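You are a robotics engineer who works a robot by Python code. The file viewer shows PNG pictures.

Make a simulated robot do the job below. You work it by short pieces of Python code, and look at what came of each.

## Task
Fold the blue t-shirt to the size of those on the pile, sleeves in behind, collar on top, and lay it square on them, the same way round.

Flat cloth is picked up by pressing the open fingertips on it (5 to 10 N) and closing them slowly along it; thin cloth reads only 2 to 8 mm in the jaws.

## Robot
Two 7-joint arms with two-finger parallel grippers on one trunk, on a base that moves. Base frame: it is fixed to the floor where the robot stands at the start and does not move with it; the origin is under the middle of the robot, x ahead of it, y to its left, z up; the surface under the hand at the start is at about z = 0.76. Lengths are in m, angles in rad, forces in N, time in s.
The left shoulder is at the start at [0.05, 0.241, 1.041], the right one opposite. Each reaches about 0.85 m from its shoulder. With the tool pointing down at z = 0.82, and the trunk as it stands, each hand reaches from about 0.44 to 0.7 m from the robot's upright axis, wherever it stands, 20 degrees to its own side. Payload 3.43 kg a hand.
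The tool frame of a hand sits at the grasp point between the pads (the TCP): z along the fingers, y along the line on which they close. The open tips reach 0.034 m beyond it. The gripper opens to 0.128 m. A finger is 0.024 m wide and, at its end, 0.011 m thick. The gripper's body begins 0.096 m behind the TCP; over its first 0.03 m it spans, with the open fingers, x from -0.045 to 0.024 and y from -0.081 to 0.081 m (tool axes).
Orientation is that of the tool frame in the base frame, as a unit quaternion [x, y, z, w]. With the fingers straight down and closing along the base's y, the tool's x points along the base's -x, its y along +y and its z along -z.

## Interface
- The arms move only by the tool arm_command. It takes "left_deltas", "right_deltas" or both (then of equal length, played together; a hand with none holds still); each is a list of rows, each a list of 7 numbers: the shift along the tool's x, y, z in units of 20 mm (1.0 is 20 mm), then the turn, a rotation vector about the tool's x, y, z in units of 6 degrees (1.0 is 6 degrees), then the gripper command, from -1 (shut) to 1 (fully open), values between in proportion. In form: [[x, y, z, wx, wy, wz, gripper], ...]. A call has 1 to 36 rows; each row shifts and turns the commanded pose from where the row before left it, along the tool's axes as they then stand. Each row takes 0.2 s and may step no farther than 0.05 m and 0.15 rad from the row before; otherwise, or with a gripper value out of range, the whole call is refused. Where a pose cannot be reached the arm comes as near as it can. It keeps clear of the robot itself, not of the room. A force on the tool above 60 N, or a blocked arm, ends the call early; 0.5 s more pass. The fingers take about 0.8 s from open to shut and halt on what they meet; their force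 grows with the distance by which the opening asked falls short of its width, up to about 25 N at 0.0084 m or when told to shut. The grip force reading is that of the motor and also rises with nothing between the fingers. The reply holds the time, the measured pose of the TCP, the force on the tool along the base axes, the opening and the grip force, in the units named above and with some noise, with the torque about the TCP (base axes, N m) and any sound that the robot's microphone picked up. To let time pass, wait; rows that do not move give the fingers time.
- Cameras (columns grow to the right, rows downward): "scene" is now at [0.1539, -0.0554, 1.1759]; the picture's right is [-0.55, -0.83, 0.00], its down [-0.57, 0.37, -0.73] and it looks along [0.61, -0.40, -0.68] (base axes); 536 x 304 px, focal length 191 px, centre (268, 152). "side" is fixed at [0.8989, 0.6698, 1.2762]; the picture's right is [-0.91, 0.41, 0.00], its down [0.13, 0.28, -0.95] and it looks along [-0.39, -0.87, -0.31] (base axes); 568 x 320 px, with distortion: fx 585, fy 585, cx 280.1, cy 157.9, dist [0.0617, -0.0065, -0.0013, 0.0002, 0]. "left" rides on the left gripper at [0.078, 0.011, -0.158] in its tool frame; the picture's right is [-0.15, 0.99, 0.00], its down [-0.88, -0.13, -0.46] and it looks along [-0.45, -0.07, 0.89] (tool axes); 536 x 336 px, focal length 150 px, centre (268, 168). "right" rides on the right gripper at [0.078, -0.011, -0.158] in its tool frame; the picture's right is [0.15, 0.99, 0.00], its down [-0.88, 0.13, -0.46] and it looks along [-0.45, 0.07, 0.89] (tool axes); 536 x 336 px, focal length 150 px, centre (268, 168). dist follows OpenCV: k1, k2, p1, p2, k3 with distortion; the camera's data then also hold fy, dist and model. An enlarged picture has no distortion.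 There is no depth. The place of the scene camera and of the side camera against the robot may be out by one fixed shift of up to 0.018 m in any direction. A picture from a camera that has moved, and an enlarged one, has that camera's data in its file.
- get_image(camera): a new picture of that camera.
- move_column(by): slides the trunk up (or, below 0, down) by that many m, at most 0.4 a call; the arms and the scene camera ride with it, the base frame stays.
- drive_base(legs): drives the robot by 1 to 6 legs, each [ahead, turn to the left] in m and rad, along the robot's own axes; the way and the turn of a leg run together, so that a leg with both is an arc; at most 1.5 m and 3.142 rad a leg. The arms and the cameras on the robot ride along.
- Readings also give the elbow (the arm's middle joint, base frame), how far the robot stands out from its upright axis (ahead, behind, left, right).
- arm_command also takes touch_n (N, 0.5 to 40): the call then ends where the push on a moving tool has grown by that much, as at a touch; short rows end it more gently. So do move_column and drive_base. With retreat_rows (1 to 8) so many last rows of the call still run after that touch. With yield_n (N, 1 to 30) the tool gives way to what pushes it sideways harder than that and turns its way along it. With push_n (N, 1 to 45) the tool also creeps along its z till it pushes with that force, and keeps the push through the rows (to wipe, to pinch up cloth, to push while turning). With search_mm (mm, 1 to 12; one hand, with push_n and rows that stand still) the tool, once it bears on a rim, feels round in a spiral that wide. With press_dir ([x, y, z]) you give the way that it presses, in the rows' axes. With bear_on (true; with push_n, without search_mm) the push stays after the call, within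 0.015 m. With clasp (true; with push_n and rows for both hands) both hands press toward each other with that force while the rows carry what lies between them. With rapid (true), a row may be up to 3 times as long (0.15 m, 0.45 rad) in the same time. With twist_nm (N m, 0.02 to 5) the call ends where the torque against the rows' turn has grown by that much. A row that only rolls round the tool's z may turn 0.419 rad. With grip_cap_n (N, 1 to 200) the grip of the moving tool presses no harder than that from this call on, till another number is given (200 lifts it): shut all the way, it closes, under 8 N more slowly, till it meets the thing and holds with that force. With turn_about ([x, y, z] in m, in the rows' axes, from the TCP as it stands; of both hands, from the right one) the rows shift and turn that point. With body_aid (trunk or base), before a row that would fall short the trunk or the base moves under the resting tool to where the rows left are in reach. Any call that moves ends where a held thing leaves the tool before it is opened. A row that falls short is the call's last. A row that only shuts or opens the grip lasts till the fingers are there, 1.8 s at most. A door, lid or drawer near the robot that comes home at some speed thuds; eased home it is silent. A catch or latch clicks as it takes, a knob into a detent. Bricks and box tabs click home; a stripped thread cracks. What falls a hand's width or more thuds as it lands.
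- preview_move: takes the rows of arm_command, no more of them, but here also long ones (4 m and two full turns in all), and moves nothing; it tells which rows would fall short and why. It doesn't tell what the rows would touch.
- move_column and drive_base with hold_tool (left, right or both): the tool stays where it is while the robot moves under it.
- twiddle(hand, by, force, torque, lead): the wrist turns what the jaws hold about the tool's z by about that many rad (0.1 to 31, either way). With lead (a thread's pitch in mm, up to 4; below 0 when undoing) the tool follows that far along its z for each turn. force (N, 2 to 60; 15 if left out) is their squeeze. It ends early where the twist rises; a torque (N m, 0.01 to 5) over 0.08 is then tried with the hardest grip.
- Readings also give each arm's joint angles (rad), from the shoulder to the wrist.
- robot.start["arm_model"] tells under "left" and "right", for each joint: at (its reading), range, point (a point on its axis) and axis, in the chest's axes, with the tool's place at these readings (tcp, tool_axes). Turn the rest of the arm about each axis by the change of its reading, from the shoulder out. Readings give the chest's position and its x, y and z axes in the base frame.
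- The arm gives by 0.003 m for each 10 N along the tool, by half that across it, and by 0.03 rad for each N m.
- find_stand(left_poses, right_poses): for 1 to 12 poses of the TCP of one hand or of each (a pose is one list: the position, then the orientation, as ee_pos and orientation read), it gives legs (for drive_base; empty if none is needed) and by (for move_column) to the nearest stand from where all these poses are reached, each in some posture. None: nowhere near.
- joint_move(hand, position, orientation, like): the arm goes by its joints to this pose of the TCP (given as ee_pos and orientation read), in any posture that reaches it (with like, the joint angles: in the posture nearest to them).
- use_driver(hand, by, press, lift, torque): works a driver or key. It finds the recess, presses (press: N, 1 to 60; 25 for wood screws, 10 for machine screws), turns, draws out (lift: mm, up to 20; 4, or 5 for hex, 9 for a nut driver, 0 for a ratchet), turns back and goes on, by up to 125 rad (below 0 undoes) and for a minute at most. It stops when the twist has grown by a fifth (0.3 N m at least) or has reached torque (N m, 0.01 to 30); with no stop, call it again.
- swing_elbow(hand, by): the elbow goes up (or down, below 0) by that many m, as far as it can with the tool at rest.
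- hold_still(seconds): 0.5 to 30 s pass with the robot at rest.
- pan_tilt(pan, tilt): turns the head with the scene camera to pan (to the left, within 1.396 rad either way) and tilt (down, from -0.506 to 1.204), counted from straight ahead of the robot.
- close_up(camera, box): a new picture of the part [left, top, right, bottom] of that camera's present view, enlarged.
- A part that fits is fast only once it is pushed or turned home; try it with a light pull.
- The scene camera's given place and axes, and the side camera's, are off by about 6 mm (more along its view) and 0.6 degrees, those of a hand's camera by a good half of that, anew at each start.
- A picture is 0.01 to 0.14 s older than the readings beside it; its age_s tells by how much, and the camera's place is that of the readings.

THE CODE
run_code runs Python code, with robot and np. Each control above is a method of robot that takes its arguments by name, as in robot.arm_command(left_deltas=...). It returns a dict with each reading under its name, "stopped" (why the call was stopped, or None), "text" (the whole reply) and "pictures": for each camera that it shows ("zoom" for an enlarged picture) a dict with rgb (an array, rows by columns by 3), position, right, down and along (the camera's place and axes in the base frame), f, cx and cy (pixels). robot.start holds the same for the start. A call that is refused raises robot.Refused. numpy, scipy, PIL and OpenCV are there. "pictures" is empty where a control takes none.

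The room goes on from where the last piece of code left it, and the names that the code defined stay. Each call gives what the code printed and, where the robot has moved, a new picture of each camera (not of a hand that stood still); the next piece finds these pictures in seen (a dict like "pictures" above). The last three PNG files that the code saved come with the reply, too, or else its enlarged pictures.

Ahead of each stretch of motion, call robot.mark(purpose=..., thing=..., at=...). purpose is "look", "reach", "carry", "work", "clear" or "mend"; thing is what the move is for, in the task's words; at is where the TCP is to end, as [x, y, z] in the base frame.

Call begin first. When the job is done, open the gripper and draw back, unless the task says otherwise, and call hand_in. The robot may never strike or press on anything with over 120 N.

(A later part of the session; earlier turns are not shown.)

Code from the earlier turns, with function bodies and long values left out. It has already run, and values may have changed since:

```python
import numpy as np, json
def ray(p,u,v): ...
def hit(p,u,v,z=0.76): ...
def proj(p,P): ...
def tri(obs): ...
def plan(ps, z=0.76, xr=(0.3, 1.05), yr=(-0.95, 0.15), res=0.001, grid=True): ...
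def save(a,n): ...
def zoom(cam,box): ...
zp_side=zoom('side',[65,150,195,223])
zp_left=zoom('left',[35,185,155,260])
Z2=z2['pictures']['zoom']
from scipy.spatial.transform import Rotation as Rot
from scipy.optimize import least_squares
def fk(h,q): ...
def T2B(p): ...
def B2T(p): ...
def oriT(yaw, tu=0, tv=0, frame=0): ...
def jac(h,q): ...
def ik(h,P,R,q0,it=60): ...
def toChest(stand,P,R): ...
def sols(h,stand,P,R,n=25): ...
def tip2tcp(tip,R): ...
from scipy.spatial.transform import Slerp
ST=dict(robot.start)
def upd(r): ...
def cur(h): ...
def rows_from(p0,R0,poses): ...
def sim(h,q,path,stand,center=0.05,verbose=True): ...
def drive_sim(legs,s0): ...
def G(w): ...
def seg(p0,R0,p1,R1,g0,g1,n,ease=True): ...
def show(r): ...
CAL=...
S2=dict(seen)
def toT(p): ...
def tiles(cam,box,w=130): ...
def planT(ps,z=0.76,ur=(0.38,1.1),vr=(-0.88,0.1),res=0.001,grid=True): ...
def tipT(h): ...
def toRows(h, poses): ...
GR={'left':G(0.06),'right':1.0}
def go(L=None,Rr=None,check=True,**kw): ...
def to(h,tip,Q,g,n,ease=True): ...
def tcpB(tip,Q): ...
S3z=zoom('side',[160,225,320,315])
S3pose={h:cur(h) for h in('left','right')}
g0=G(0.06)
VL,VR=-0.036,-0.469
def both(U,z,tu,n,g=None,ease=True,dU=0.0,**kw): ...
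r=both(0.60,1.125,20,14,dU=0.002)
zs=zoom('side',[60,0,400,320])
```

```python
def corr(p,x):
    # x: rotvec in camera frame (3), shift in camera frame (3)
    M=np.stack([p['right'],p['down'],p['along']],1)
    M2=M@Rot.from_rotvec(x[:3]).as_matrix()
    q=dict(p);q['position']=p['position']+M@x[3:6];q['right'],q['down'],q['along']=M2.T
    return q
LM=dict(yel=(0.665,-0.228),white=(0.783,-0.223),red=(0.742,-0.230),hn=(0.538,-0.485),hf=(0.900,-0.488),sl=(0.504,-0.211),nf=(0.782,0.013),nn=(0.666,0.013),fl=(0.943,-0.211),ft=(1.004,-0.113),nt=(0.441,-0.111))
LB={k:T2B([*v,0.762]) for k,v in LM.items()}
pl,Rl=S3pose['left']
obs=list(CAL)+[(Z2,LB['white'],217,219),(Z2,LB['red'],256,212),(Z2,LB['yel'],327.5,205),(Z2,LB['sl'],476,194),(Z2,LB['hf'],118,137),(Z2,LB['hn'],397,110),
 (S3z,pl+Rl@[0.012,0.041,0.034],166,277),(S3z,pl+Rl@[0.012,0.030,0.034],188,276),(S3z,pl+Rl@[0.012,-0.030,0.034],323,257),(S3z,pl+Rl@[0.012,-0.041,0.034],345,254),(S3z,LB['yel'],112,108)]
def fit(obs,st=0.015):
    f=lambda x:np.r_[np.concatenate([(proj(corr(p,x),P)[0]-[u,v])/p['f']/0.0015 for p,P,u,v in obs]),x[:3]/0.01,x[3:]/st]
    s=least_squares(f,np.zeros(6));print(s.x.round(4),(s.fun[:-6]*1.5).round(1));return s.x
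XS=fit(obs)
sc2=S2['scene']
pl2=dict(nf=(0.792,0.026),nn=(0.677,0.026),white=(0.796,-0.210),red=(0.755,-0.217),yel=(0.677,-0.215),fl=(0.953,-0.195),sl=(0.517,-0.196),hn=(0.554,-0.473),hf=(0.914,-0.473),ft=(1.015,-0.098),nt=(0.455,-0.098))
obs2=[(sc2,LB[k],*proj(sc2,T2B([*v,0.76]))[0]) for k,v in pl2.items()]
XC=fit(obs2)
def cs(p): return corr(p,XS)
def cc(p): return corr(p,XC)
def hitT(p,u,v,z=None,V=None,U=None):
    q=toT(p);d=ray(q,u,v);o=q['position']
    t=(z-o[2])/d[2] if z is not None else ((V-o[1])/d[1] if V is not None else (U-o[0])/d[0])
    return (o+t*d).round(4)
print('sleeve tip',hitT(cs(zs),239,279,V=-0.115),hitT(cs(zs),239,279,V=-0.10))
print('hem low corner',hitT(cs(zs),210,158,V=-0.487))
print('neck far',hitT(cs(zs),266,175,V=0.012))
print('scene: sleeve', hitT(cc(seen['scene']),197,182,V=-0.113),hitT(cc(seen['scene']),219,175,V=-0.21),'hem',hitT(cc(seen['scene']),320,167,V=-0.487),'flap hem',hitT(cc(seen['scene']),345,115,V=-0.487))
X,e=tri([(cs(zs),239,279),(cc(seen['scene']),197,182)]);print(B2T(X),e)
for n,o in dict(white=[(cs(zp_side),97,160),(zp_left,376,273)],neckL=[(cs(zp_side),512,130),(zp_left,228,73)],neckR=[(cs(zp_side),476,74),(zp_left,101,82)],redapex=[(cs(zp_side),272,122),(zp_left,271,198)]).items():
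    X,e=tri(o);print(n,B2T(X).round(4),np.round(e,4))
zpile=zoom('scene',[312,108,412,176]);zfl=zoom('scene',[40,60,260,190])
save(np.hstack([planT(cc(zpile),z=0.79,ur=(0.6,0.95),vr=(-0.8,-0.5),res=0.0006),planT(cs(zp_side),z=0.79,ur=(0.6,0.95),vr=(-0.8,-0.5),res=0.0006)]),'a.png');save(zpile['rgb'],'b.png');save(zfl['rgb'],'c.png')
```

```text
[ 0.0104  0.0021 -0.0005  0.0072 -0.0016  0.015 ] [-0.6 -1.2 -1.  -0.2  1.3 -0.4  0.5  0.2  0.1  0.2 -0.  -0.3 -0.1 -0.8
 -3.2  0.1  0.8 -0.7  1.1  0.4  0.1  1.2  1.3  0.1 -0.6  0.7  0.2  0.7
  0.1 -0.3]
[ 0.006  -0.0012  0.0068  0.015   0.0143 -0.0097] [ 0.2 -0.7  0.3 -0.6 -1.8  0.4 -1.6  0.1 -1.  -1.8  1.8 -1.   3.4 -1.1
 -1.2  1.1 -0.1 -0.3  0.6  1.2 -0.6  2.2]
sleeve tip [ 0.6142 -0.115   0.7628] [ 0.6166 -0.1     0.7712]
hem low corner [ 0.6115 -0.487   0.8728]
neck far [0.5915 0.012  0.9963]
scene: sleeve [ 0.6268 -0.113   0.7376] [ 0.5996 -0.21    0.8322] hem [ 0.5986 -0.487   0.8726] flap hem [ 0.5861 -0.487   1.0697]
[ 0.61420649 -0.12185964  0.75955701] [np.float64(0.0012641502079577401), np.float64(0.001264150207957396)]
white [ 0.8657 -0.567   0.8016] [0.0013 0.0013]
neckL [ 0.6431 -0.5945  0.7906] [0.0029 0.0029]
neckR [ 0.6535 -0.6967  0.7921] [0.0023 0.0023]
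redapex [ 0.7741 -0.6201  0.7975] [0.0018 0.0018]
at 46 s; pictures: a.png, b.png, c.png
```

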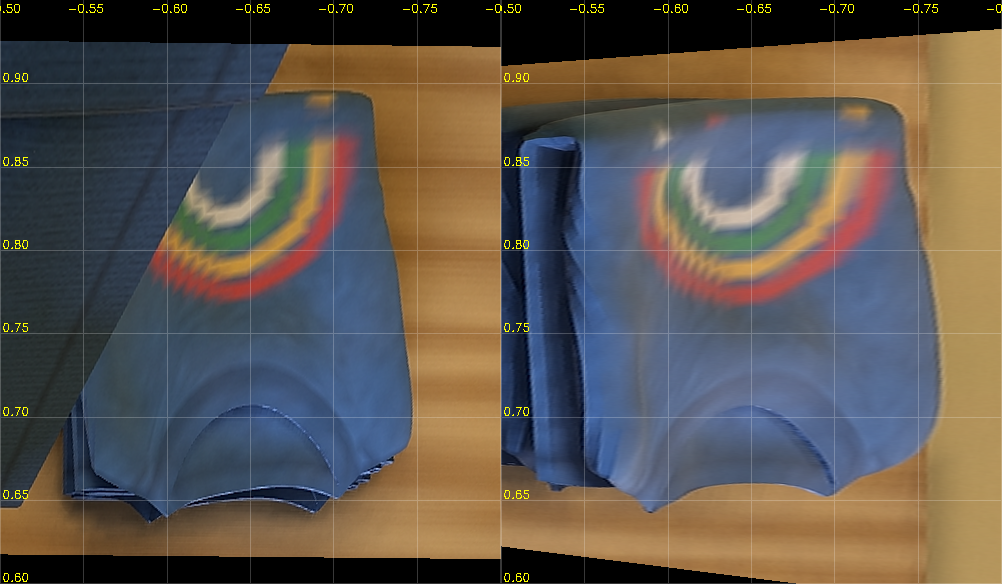

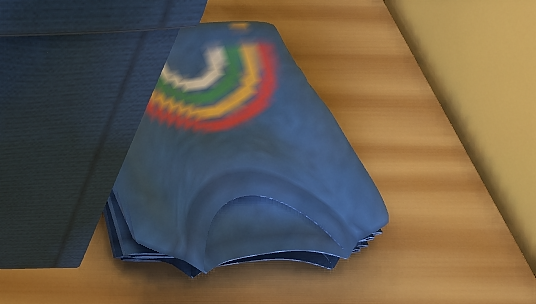

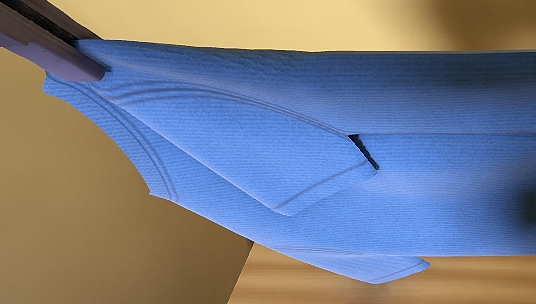

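```python
from scipy.interpolate import PchipInterpolator
def spline(h,wps,n,g=None):
    # wps: list of (tip,Q[,g]); smooth path through them from the present pose
    t,R=tipT(h);P=np.array([t]+[np.array(w[0],float) for w in wps]);Rs=[R]+[w[1] for w in wps]
    gs=[GR[h]]
    for w in wps: gs.append(w[2] if len(w)>2 else gs[-1])
    d=np.r_[0,np.cumsum([max(np.linalg.norm(P[i+1]-P[i]),0.2*Rot.from_matrix(Rs[i].T@Rs[i+1]).magnitude(),1e-3) for i in range(len(wps))])];d/=d[-1]
    if g is not None: d=np.array(g,float)
    f=PchipInterpolator(d,P);sl=Slerp(d,Rot.from_matrix(Rs));out=[]
    for i in range(1,n+1):
        s=i/n;s=min(1,0.5*s+0.5*(3*s*s-2*s**3))
        out.append((f(s),sl(s).as_matrix(),float(np.interp(s,d,gs))))
    return out
def both_path(wps,n,**kw):
    L=spline('left',[([w[0]+(w[3] if len(w)>3 else 0),VL,w[1]],oriT(-90,w[2])) for w in wps],n)
    Rr=spline('right',[([w[0],VR,w[1]],oriT(-90,w[2])) for w in wps],n)
    return go(L,Rr,**kw)
robot.mark(purpose='work',thing='blue t-shirt',at=tcpB([0.825,VR,0.94],oriT(-90,25)))
r=both_path([(0.632,1.113,20),(0.677,1.08,21),(0.738,1.018,23),(0.822,0.94,25)],20)
zs=zoom('side',[0,100,360,320]);zc=zoom('scene',[140,80,360,210])
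save(planT(cc(zc),z=0.763,ur=(0.55,0.95),vr=(-0.6,0.08),res=0.0008),'a.png');save(zs['rgb'],'b.png');save(zc['rgb'],'c.png')
```

```text
stopped None
left tipT [ 0.8219 -0.036   0.9404] z [ 0.43 -0.   -0.9 ] F [0.1, -0.9, -0.2] gap 0.0057 2.4 q [1.644, 0.88, -1.693, 1.543, 1.33, -1.164, -0.841] elbT [0.458 0.132 1.203]
right tipT [ 0.8228 -0.4696  0.9406] z [ 0.42 -0.   -0.91] F [-2.0, 0.8, 1.3] gap 0.0042 25.4 q [1.899, 0.424, -2.079, 1.487, -1.639, 1.014, -0.464] elbT [ 0.522 -0.687  1.274]
base [0.138, -0.3601, -0.169] chest [0.1368, -0.3616, 1.1902] out [0.64, 0.28, 0.53, 0.43] t 50.2
at 51 s; pictures: scene, right, left, side, a.png, b.png, c.png
```

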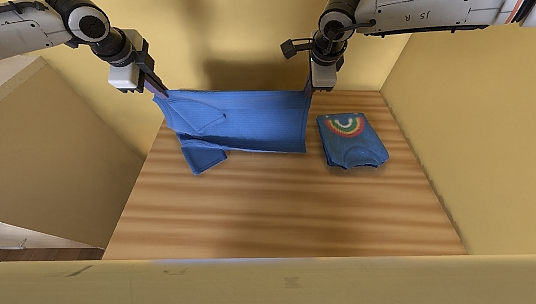

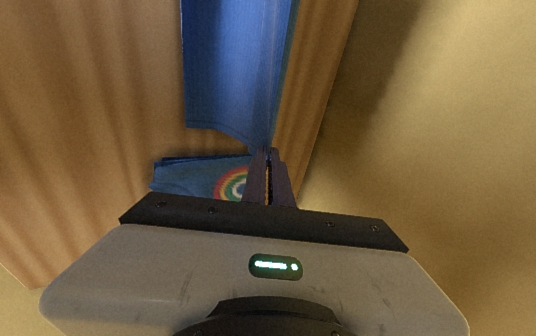

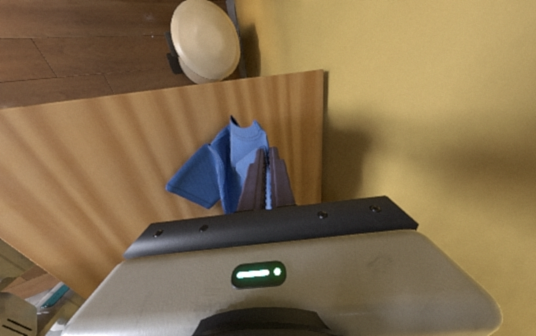

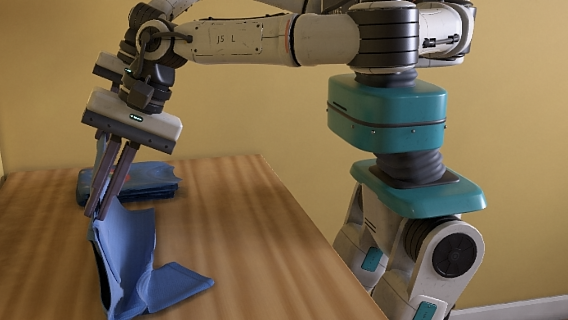

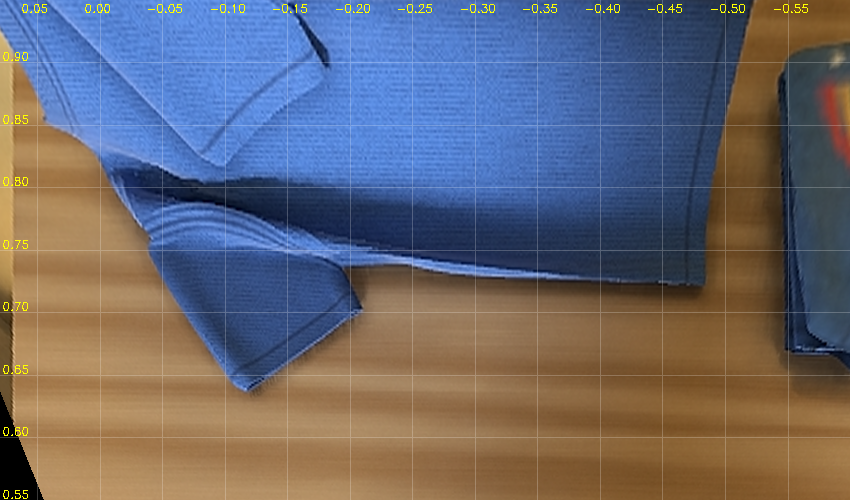

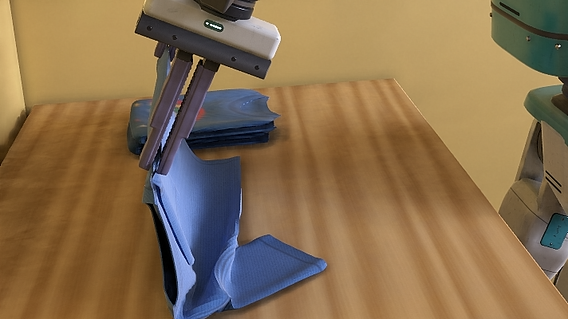

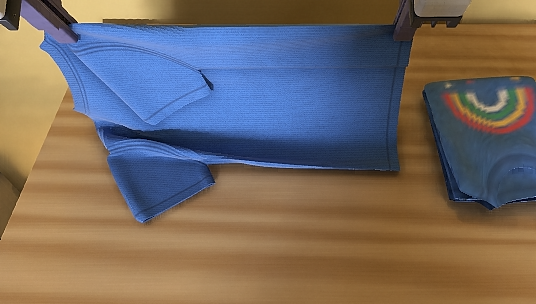

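```python
S4=dict(seen)
zpile2=zoom('scene',[305,108,405,176])
a1=zoom('scene',[160,115,250,180]);a2=zoom('side',[80,230,230,320]);a3=zoom('left',[160,105,300,215])
```

```text
at 51 s; pictures: 087_zoom.png, 088_zoom.png, 089_zoom.png
```

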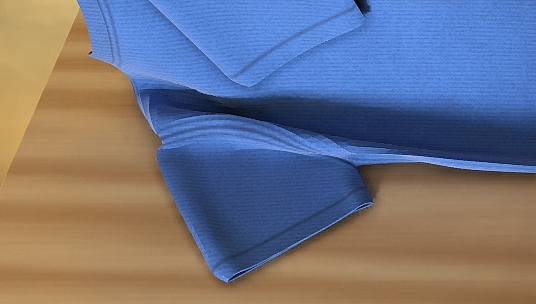

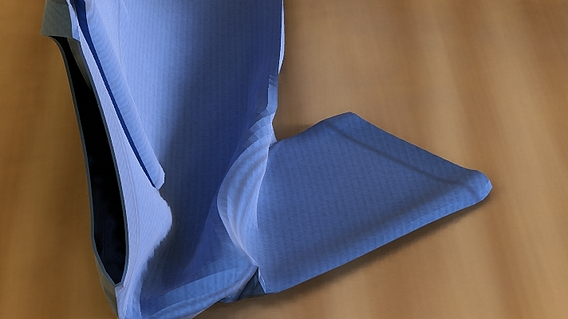

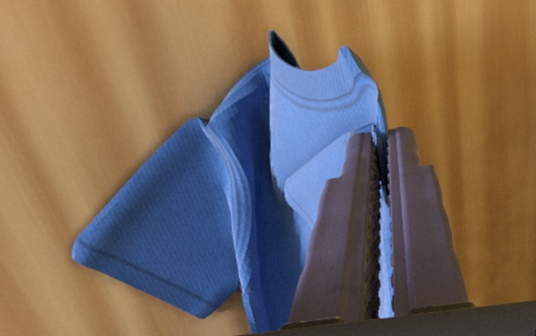

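```python
X,e=tri([(cs(a2),170,215),(cc(a1),245,86),(a3,285,188)]);print('sleeve1 tip',B2T(X),e)
robot.mark(purpose='work',thing='blue t-shirt',at=tcpB([0.64,VR,0.773],oriT(-90,40)))
r=both_path([(0.792,0.908,28,0.004),(0.750,0.862,33,0.009),(0.706,0.820,38,0.013)],14)
zs=zoom('side',[60,160,340,320]);zc=zoom('scene',[140,100,360,220]);zr=zoom('right',[138,0,438,200])
```

```text
sleeve1 tip [ 0.7955694  -0.10381445  0.78108633] [np.float64(0.0069419725917590465), np.float64(0.004766849509689821), np.float64(0.004474321160071725)]
stopped None
left tipT [ 0.7189 -0.0357  0.8204] z [ 0.61 -0.   -0.79] F [0.7, -1.2, -1.0] gap 0.0057 2.6 q [1.326, 1.157, -1.836, 2.053, 0.545, -0.913, -0.239] elbT [0.383 0.183 1.151]
right tipT [ 0.706  -0.469   0.8193] z [ 0.61  0.   -0.79] F [0.6, -0.3, 1.8] gap 0.0042 25.0 q [1.689, 0.501, -2.274, 2.047, -2.555, 1.098, 0.419] elbT [ 0.523 -0.712  1.21 ]
base [0.138, -0.3601, -0.169] chest [0.137, -0.3616, 1.1902] out [0.54, 0.28, 0.58, 0.45] t 54.6
at 55 s; pictures: scene, right, left, side, 092_zoom.png, 093_zoom.png, 094_zoom.png
```

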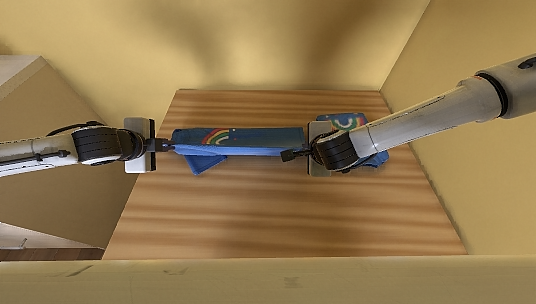

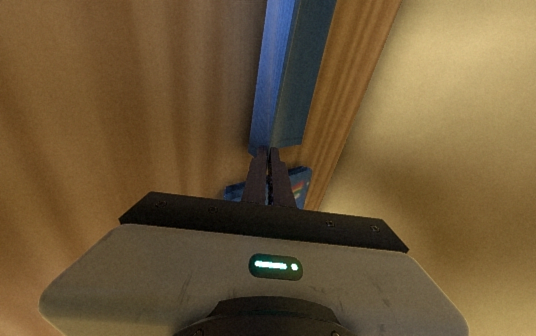

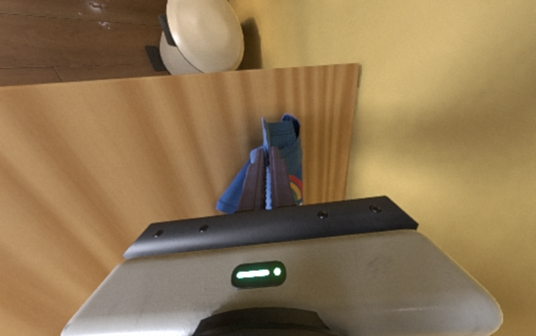

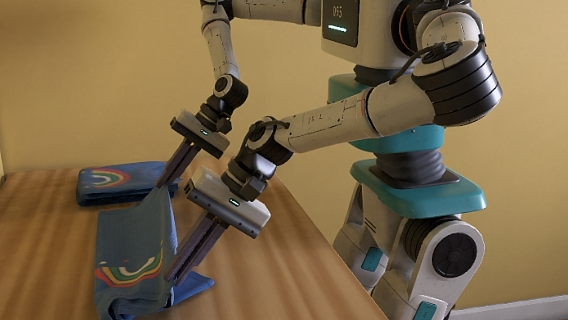

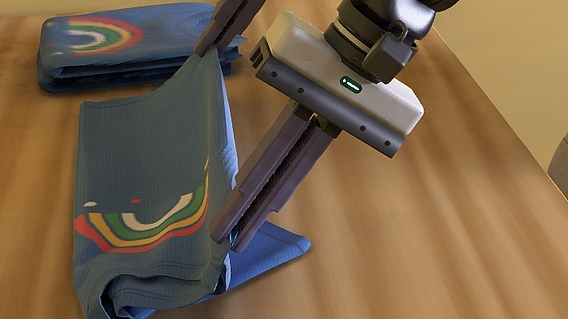

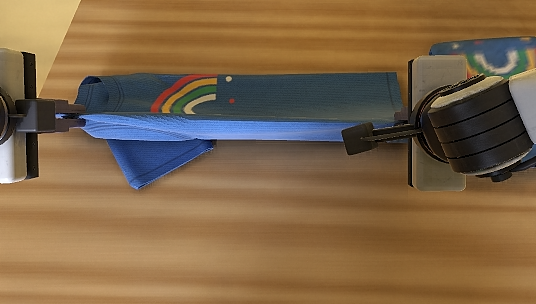

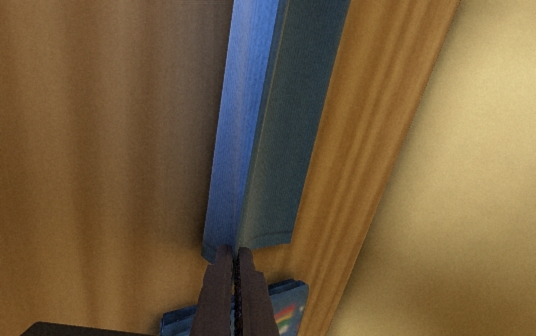

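```python
for z in(0.762,0.775,0.79):
    print(z,'flap edge scene',hitT(cc(zc),300,141,z=z),hitT(cc(zc),220,139,z=z),'right',hitT(zr,203,245,z=z),hitT(zr,232,10,z=z),'side',hitT(cs(zs),238,150,z=z))
    print('   fold scene',hitT(cc(zc),395,72,z=z),hitT(cc(zc),250,73,z=z),hitT(cc(zc),100,76,z=z),'right',hitT(zr,291,241,z=z),hitT(zr,349,5,z=z),'side',hitT(cs(zs),80,104,z=z),hitT(cs(zs),73,250,z=z))
a1=zoom('right',[220,90,330,170]);a2=zoom('left',[205,100,325,190]);a3=zoom('side',[80,170,230,260])
```

```text
0.762 flap edge scene [ 0.714  -0.3321  0.762 ] [ 0.7187 -0.2175  0.762 ] right [ 0.7111 -0.4756  0.762 ] [ 0.7165 -0.3021  0.762 ] side [ 0.6818 -0.3265  0.762 ]
   fold scene [ 0.8467 -0.4825  0.762 ] [ 0.8471 -0.2513  0.762 ] [ 0.8434 -0.013   0.762 ] right [ 0.8502 -0.483   0.762 ] [ 0.8456 -0.2543  0.762 ] side [ 0.8423 -0.4964  0.762 ] [ 0.8396 -0.157   0.762 ]
0.775 flap edge scene [ 0.705  -0.3326  0.775 ] [ 0.7095 -0.2207  0.775 ] right [ 0.7024 -0.4701  0.775 ] [ 0.7075 -0.3078  0.775 ] side [ 0.684  -0.2979  0.775 ]
   fold scene [ 0.8344 -0.4793  0.775 ] [ 0.8349 -0.2536  0.775 ] [ 0.8312 -0.0211  0.775 ] right [ 0.8326 -0.4771  0.775 ] [ 0.8283 -0.2631  0.775 ] side [ 0.8404 -0.4635  0.775 ] [ 0.8377 -0.1327  0.775 ]
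0.79 flap edge scene [ 0.6945 -0.333   0.79  ] [ 0.6989 -0.2243  0.79  ] right [ 0.6925 -0.4637  0.79  ] [ 0.6972 -0.3143  0.79  ] side [ 0.6864 -0.265   0.79  ]
   fold scene [ 0.8203 -0.4756  0.79  ] [ 0.8207 -0.2563  0.79  ] [ 0.8171 -0.0304  0.79  ] right [ 0.8123 -0.4702  0.79  ] [ 0.8083 -0.2732  0.79  ] side [ 0.8381 -0.4255  0.79  ] [ 0.8355 -0.1047  0.79  ]
at 58 s; pictures: 096_zoom.png, 097_zoom.png, 098_zoom.png
```

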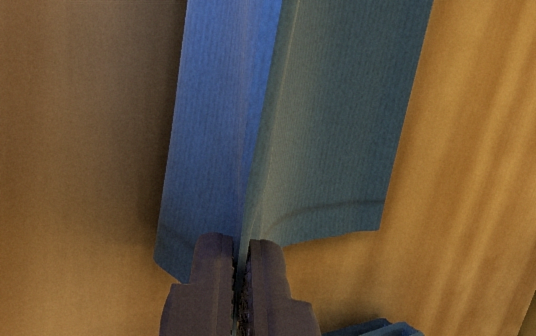

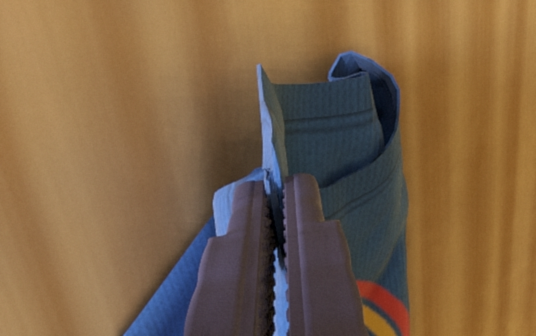

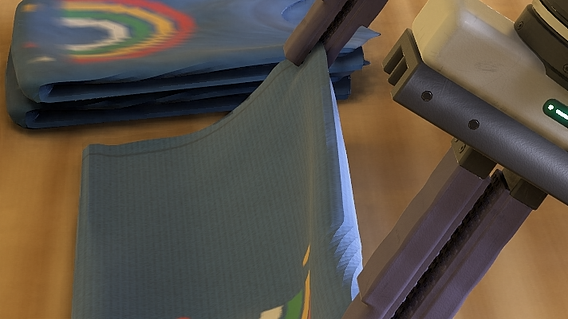

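```python
r=both_path([(0.676,0.793,40,0.015),(0.641,0.775,42,0.016)],9)
zs=zoom('side',[60,170,340,320]);zc=zoom('scene',[140,110,360,230]);zr=zoom('right',[158,0,458,200])
save(planT(cc(zc),z=0.768,ur=(0.55,0.9),vr=(-0.6,0.08),res=0.0008),'a.png');save(zs['rgb'],'b.png');save(zr['rgb'],'c.png')
```

```text
stopped None
left tipT [ 0.6569 -0.0359  0.7746] z [ 0.67  0.   -0.75] F [1.1, -1.5, -0.8] gap 0.0057 2.7 q [1.087, 1.222, -1.871, 2.166, 0.093, -0.929, 0.051] elbT [0.353 0.192 1.128]
right tipT [ 0.6418 -0.4693  0.7748] z [ 0.67 -0.   -0.74] F [-0.4, 0.8, 2.2] gap 0.0042 25.2 q [1.531, 0.426, -2.398, 2.157, -2.857, 1.319, 0.695] elbT [ 0.531 -0.692  1.165]
base [0.138, -0.3601, -0.169] chest [0.1369, -0.3616, 1.1909] out [0.47, 0.28, 0.59, 0.43] t 62.5
at 63 s; pictures: scene, right, left, side, a.png, b.png, c.png
```

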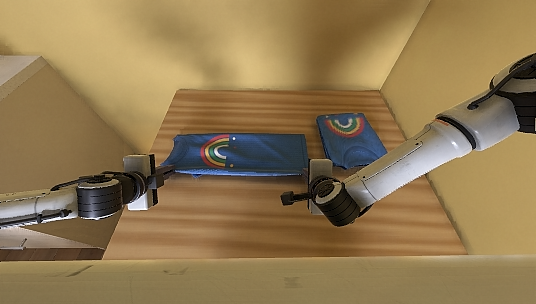

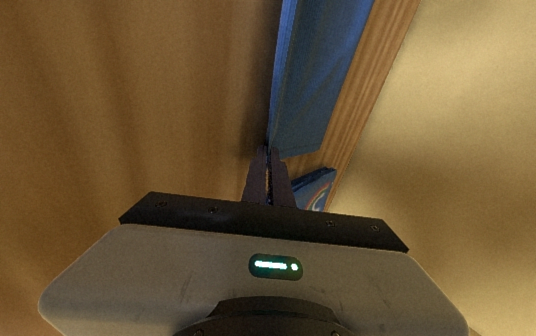

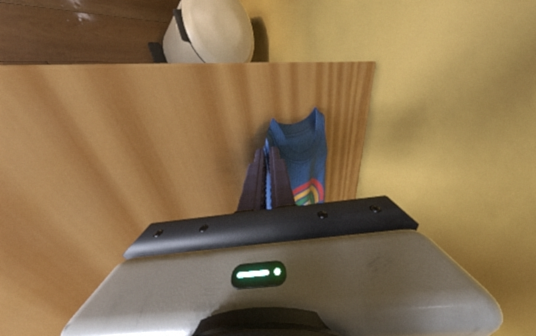

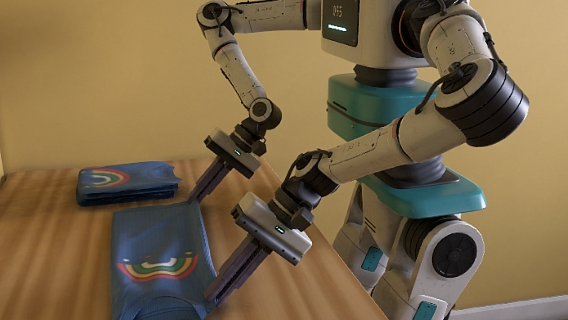

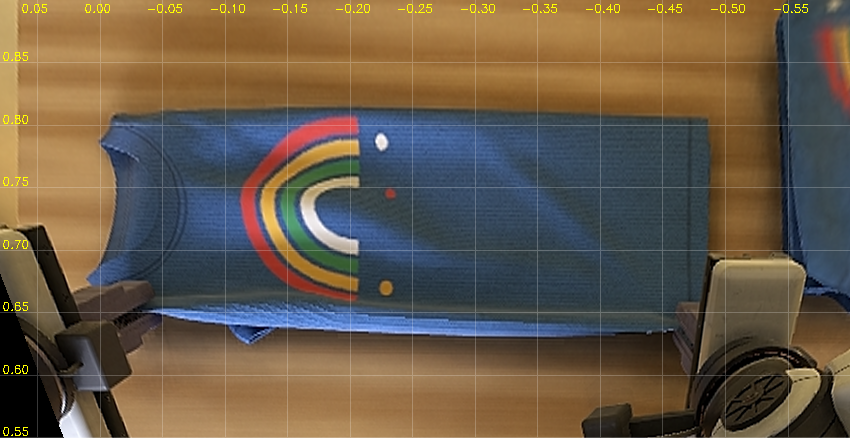

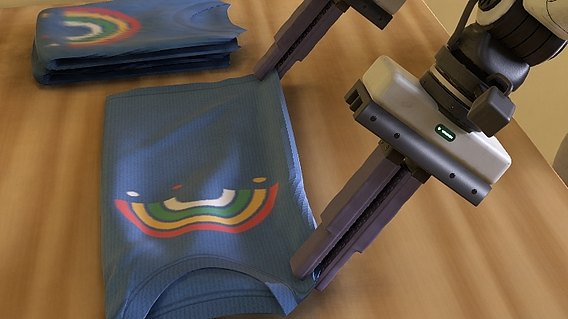

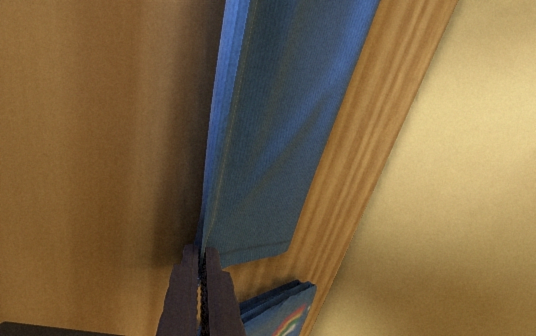

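```python
g1=G(0.022)
def rel(h,U,V,dU):
    a=seg(*tipT(h),np.array([U-dU,V,0.778]),oriT(-90,41),-1,g1,3,False)
    a+=[(a[-1][0],a[-1][1],g1)]
    b=[([U-dU-0.018,V,0.778],oriT(-90,38)),([U-dU-0.034,V,0.781],oriT(-90,35)),([U-dU-0.044,V,0.795],oriT(-90,30)),([U-dU-0.046,V,0.82],oriT(-90,24)),([U-dU-0.04,V,0.85],oriT(-90,17)),([U-dU-0.03,V,0.875],oriT(-90,10)),([U-dU-0.025,V,0.885],oriT(-90,6))]
    return a+[(np.array(t),Q,g1) for t,Q in b]
robot.mark(purpose='clear',thing='blue t-shirt',at=tcpB([0.61,VR,0.885],oriT(-90,6)))
r=go(rel('left',0.657,VL,0.008),rel('right',0.642,VR,0.003))
if r:
    zs=zoom('side',[60,170,340,320]);zc=zoom('scene',[140,110,360,230]);zr=zoom('right',[158,0,458,200])
    save(planT(cc(zc),z=0.768,ur=(0.55,0.9),vr=(-0.6,0.08),res=0.0008),'a.png');save(zs['rgb'],'b.png');save(zr['rgb'],'c.png')
```

```text
stopped None
left tipT [ 0.6232 -0.0359  0.8852] z [ 0.11  0.   -0.99] F [-1.6, 0.5, 0.6] gap 0.022 0.1 q [1.588, 1.15, -1.716, 2.035, 1.429, -1.388, -0.668] elbT [0.39  0.182 1.19 ]
right tipT [ 0.6141 -0.4688  0.8856] z [ 0.11  0.   -0.99] F [-1.3, -0.7, -0.4] gap 0.0224 0.0 q [1.895, 0.595, -2.07, 2.019, -1.566, 1.154, -0.195] elbT [ 0.499 -0.736  1.266]
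base [0.1379, -0.3601, -0.169] chest [0.1368, -0.3615, 1.1902] out [0.48, 0.28, 0.58, 0.47] t 65.5
at 66 s; pictures: scene, right, left, side, a.png, b.png, c.png
```

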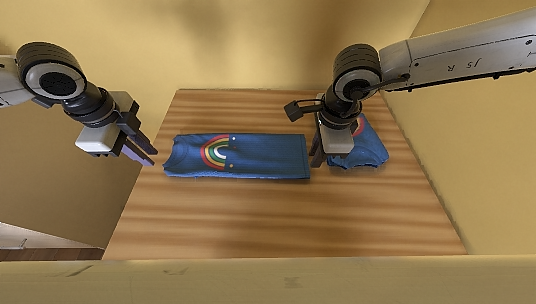

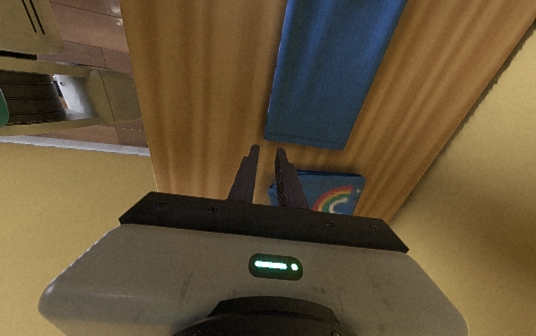

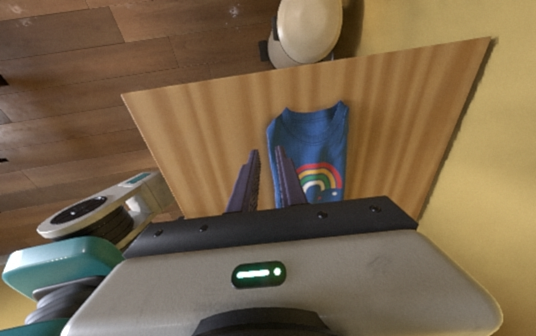

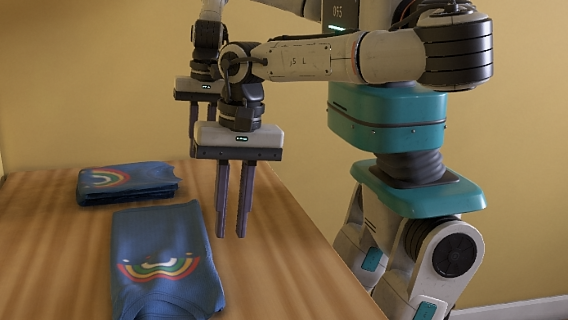

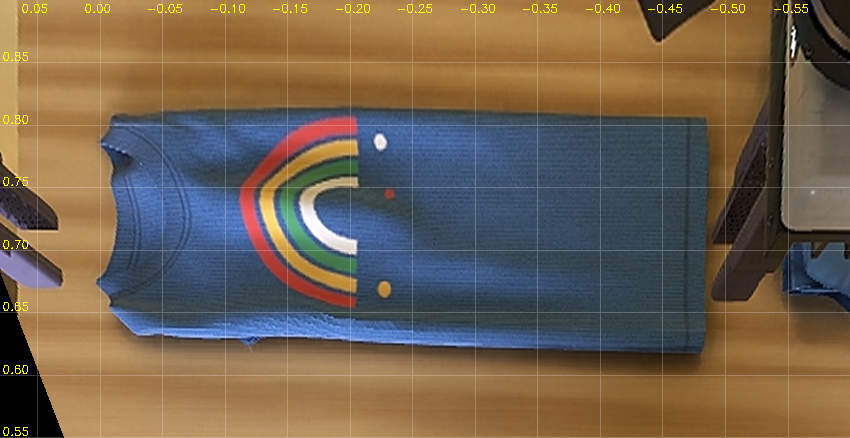

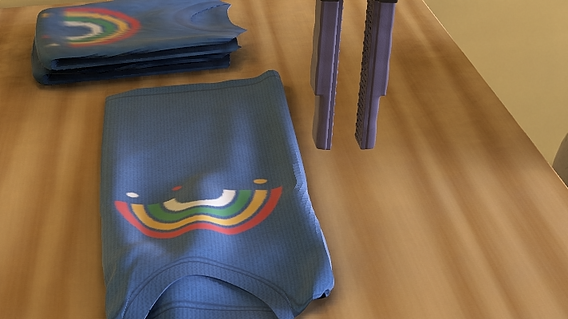

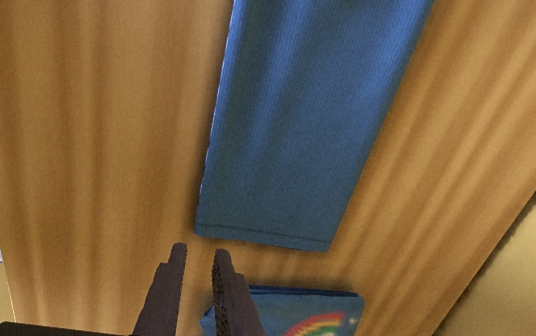

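```python
S5=dict(seen)
b1=zoom('scene',[155,125,255,185]);b2=zoom('scene',[230,125,330,185]);b3=zoom('side',[100,235,240,320]);b4=zoom('side',[100,185,240,265]);b5=zoom('left',[245,90,385,205]);b6=zoom('right',[250,90,380,170])
save(np.vstack([np.hstack([b1['rgb'],b2['rgb']])]),'a.png');save(np.hstack([b3['rgb'],b4['rgb']]),'b.png');save(np.hstack([b5['rgb'],b6['rgb']]),'c.png')
```

```text
at 66 s; pictures: a.png, b.png, c.png
```

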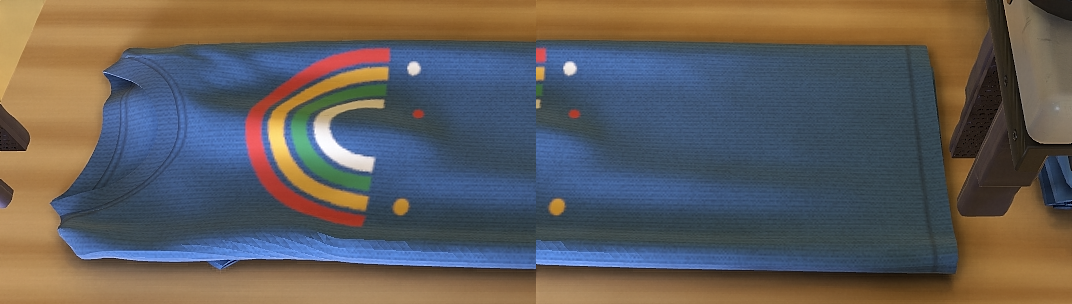

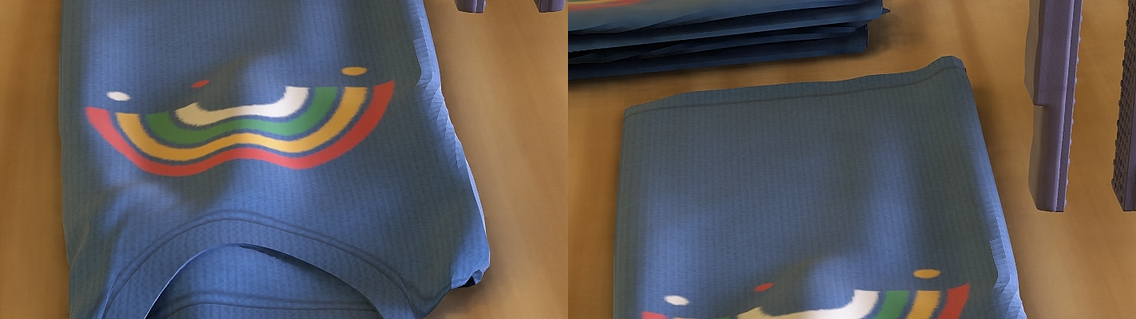

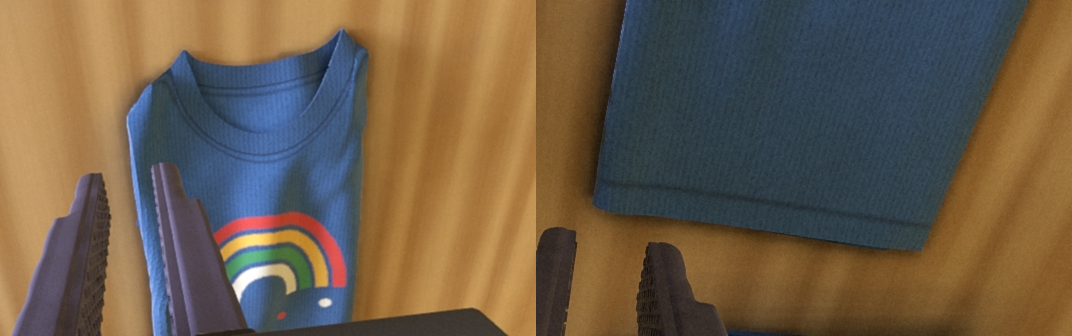

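```python
for n,o in dict(white=[(cc(b1),414,68),(cs(b3),118,96),(b5,325,302)],red=[(cc(b1),418,114),(cs(b3),201,84),(b5,282,315)],yel=[(cc(b1),401,207),(cs(b3),354,71)],
   hn=[(cc(b2),954-536,274),(cs(b4),960-568,60),(b6,595-536,207)],hf=[(cc(b2),926-536,45),(cs(b4),626-568,109),(b6,922-536,250)],
   nn=[(cc(b1),50,201),(b5,185,50)],nf=[(cc(b1),104,72),(b5,343,29)],shn=[(cc(b1),80,257),(b5,127,118),(cs(b3),489,262)]).items():
    X,e=tri(o);print(n,B2T(X).round(4),np.round(e,4))
save(np.hstack([planT(cc(zpile2),z=0.795,ur=(0.6,0.95),vr=(-0.8,-0.5),res=0.0005),planT(cc(zpile2),z=0.765,ur=(0.6,0.95),vr=(-0.8,-0.5),res=0.0005)]),'a.png')
save(planT([zr],z=0.77,ur=(0.58,0.86),vr=(-0.55,-0.15),res=0.0005),'b.png');save(planT([b5],z=0.775,ur=(0.58,0.86),vr=(-0.3,0.05),res=0.0005),'c.png')
```

```text
white [ 0.7865 -0.224   0.7691] [0.0002 0.0006 0.0006]
red [ 0.7464 -0.2306  0.7673] [0.0004 0.0008 0.0012]
yel [ 0.6699 -0.2268  0.7664] [0.0001 0.0001]
hn [ 0.6184 -0.4798  0.7731] [0.0033 0.0031 0.0002]
hf [ 0.8102 -0.486   0.7625] [0.001  0.0008 0.0005]
nn [0.6799 0.0083 0.762 ] [0.0003 0.0003]
nf [0.7913 0.0045 0.762 ] [0.0002 0.0002]
shn [ 0.6342 -0.0285  0.7677] [0.0007 0.0009 0.0009]
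at 66 s; pictures: a.png, b.png, c.png
```

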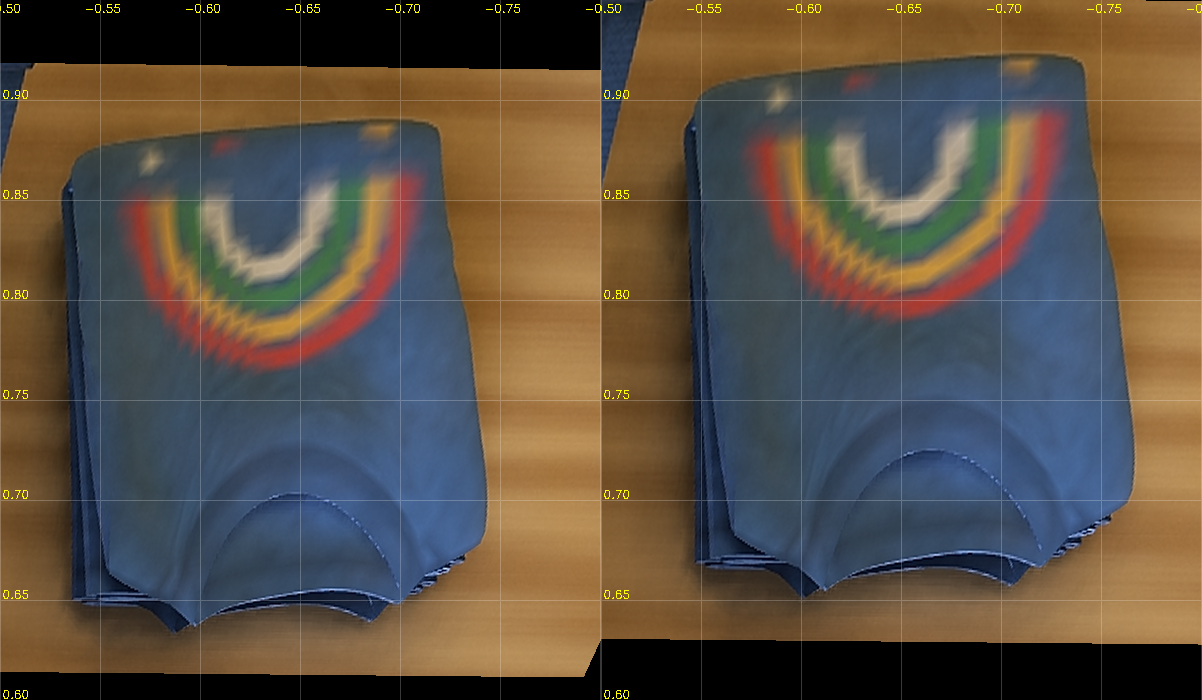

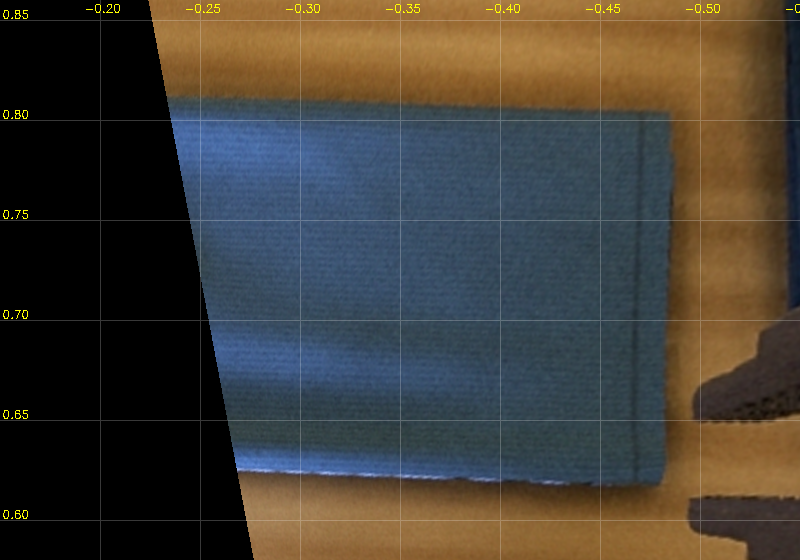

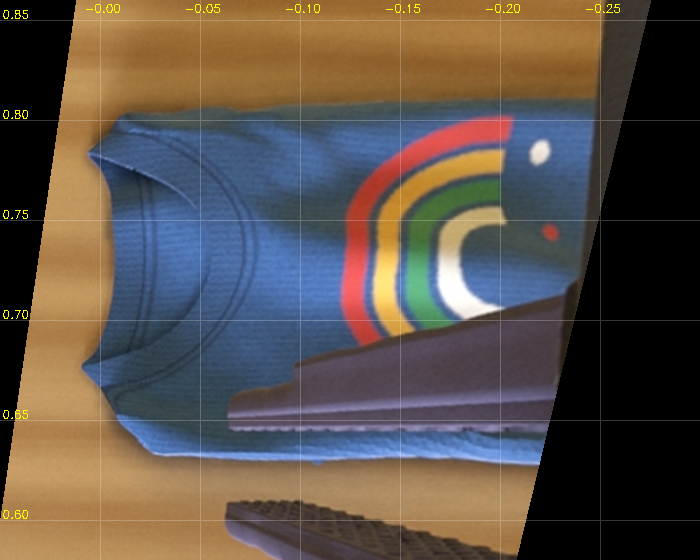

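```python
c1=zoom('side',[310,120,510,320]);c2=zoom('right',[0,0,200,150]);c3=zoom('left',[0,140,210,336])
```

```text
at 66 s; pictures: 117_zoom.png, 118_zoom.png, 119_zoom.png
```

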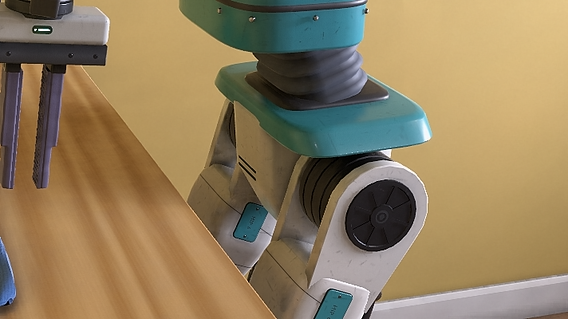

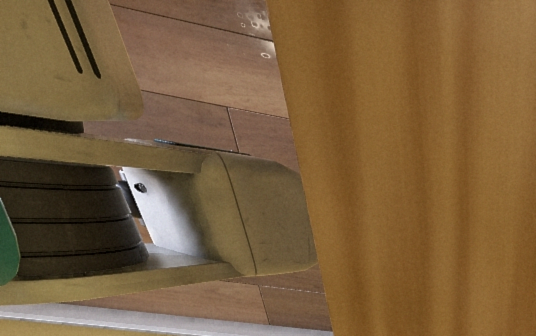

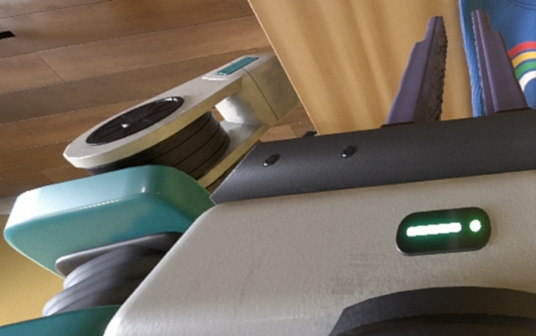

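```python
for n,o in dict(hubL=[(cs(c1),381,217),(c3,135,118)],plateFL=[(cs(c1),310,155),(c3,160,167)],plateBL=[(cs(c1),431,140),(c3,14,198)],thighplate=[(cs(c1),335,292),(c3,232,72)]).items():
    X,e=tri(o);print(n,(B2T(X)-[0.195,-0.332,0]).round(3),np.round(e,4))
for uv in[(216,82),(205,165),(188,205)]: print(uv,hitT(cs(c1),*uv,V=-0.332-0.14)-[0.195,-0.332,0])
for uv in[(283,200),(270,245),(250,285)]: print(uv,hitT(cs(c1),*uv,V=-0.332+0.08)-[0.195,-0.332,0])
print('table edge',hitT(c2,270,5,z=0.76),hitT(c2,330,330,z=0.76),hitT(c3,250,5,z=0.76))
qL=ST['left_joint angles'];qR=ST['right_joint angles']
for st1,st2 in[((0.23,-0.332,0,1.19),(0.25,-0.337,-15,1.19)),((0.23,-0.332,0,1.19),(0.25,-0.337,-22,1.19))]:
  print(st1,st2)
  q1=sim('left',qL,[('pre',[0.79,-0.244,0.82],oriT(-180,3)),('g2',[0.792,-0.244,0.762],oriT(-180,3))],st1)
  q2=sim('right',qR,[('pre',[0.645,-0.244,0.82],oriT(-180,15)),('g2',[0.646,-0.244,0.762],oriT(-180,15))],st1)
  q1=sim('left',q1,[('up',[0.75,-0.30,1.05],oriT(-180,3,0,30))],st1)
  q2=sim('right',q2,[('up',[0.625,-0.37,1.05],oriT(-180,15,0,30))],st1)
  for tu in(25,35):
    sim('left',q1,[('hang',[0.645,-0.575,1.03],oriT(-90,5,-10,4)),('pl',[0.862,-0.558,0.81],oriT(-90,tu,-15,4))],st2)
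    sim('right',q2,[('hang',[0.655,-0.72,1.03],oriT(-90,5,5,4)),('pl',[0.872,-0.703,0.81],oriT(-90,tu,0,4))],st2)
```

```text
hubL [-0.048  0.186  0.736] [0.0035 0.0035]
plateFL [0.042 0.157 0.818] [0.0027 0.0027]
plateBL [-0.13   0.154  0.82 ] [0.0032 0.0032]
thighplate [0.01  0.182 0.63 ] [0.0031 0.0031]
(216, 82) [ 0.0508 -0.14    0.8156]
(205, 165) [ 0.0639 -0.14    0.6791]
(188, 205) [ 0.0903 -0.14    0.6133]
(283, 200) [0.0373 0.08   0.718 ]
(270, 245) [0.0525 0.08   0.6524]
(250, 285) [0.079  0.08   0.5945]
table edge [ 0.3921 -0.3106  0.76  ] [ 0.3842 -0.5275  0.76  ] [ 0.3897 -0.0142  0.76  ]
(0.23, -0.332, 0, 1.19) (0.25, -0.337, -15, 1.19)
left pre True True [ 1.43  0.28 -1.68  1.18  1.46 -1.36 -2.22] [ 0.58 -0.02  1.15]
left g2 True True [ 1.3   0.24 -1.65  1.08  1.36 -1.29 -2.27] [ 0.57 -0.04  1.11]
right pre True True [ 1.5  -0.07 -1.85  1.59 -1.92  1.34  1.75] [ 0.59 -0.53  1.16]
right g2 True True [ 1.35 -0.08 -1.89  1.5  -2.05  1.29  1.73] [ 0.58 -0.53  1.12]
left up True True [ 1.8   0.17 -1.5   1.22  1.69 -1.75 -1.55] [ 0.58 -0.06  1.26]
right up True True [ 1.91  0.5  -1.51  2.05 -1.43  1.5   1.05] [ 0.55 -0.7   1.29]
left hang True True [ 1.87 -0.06 -1.59  1.37  1.76 -1.44  0.19] [ 0.64 -0.23  1.28]
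left pl True True [ 1.39 -0.04 -1.8   0.96  1.12 -0.96 -0.09] [ 0.65 -0.23  1.13]
right hang True True [ 1.82  0.93 -1.58  1.65 -1.36  1.64 -1.16] [ 0.36 -0.86  1.24]
right pl True True [ 1.36  0.47 -1.65  1.   -1.75  0.9  -1.3 ] [ 0.47 -0.77  1.13]
left hang True True [ 1.87 -0.06 -1.59  1.37  1.76 -1.44  0.19] [ 0.64 -0.23  1.28]
left pl True True [ 1.4  -0.04 -1.91  1.09  0.87 -0.97  0.18] [ 0.65 -0.22  1.13]
right hang True True [ 1.82  0.93 -1.58  1.65 -1.36  1.64 -1.16] [ 0.36 -0.86  1.24]
right pl True True [ 1.31  0.6  -1.66  1.21 -1.97  0.71 -1.1 ] [ 0.44 -0.8   1.12]
(0.23, -0.332, 0, 1.19) (0.25, -0.337, -22, 1.19)
left pre True True [ 1.43  0.28 -1.68  1.18  1.46 -1.36 -2.22] [ 0.58 -0.02  1.15]
left g2 True True [ 1.3   0.24 -1.65  1.08  1.36 -1.29 -2.27] [ 0.57 -0.04  1.11]
right pre True True [ 1.5  -0.07 -1.85  1.59 -1.92  1.34  1.75] [ 0.59 -0.53  1.16]
right g2 True True [ 1.35 -0.08 -1.89  1.5  -2.05  1.29  1.73] [ 0.58 -0.53  1.12]
left up True True [ 1.8   0.17 -1.5   1.22  1.69 -1.75 -1.55] [ 0.58 -0.06  1.26]
right up True True [ 1.91  0.5  -1.51  2.05 -1.43  1.5   1.05] [ 0.55 -0.7   1.29]
left hang True True [ 1.88  0.1  -1.61  1.51  1.75 -1.44  0.29] [ 0.66 -0.23  1.28]
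left pl True True [ 1.42  0.16 -1.83  1.16  1.07 -0.99  0.06] [ 0.68 -0.22  1.14]
right hang True True [ 1.81  0.73 -1.58  1.51 -1.35  1.62 -1.23] [ 0.35 -0.85  1.25]
right pl True True [ 1.36  0.21 -1.64  0.74 -1.67  0.91 -1.47] [ 0.47 -0.73  1.12]
left hang True True [ 1.88  0.1  -1.61  1.51  1.75 -1.44  0.29] [ 0.66 -0.23  1.28]
left pl True True [ 1.43  0.14 -1.92  1.27  0.82 -1.02  0.3 ] [ 0.68 -0.22  1.14]
right hang True True [ 1.81  0.73 -1.58  1.51 -1.35  1.62 -1.23] [ 0.35 -0.85  1.25]
right pl True True [ 1.32  0.38 -1.66  1.02 -1.87  0.7  -1.25] [ 0.44 -0.77  1.11]
at 66 s; pictures: none, as the robot has not moved
```

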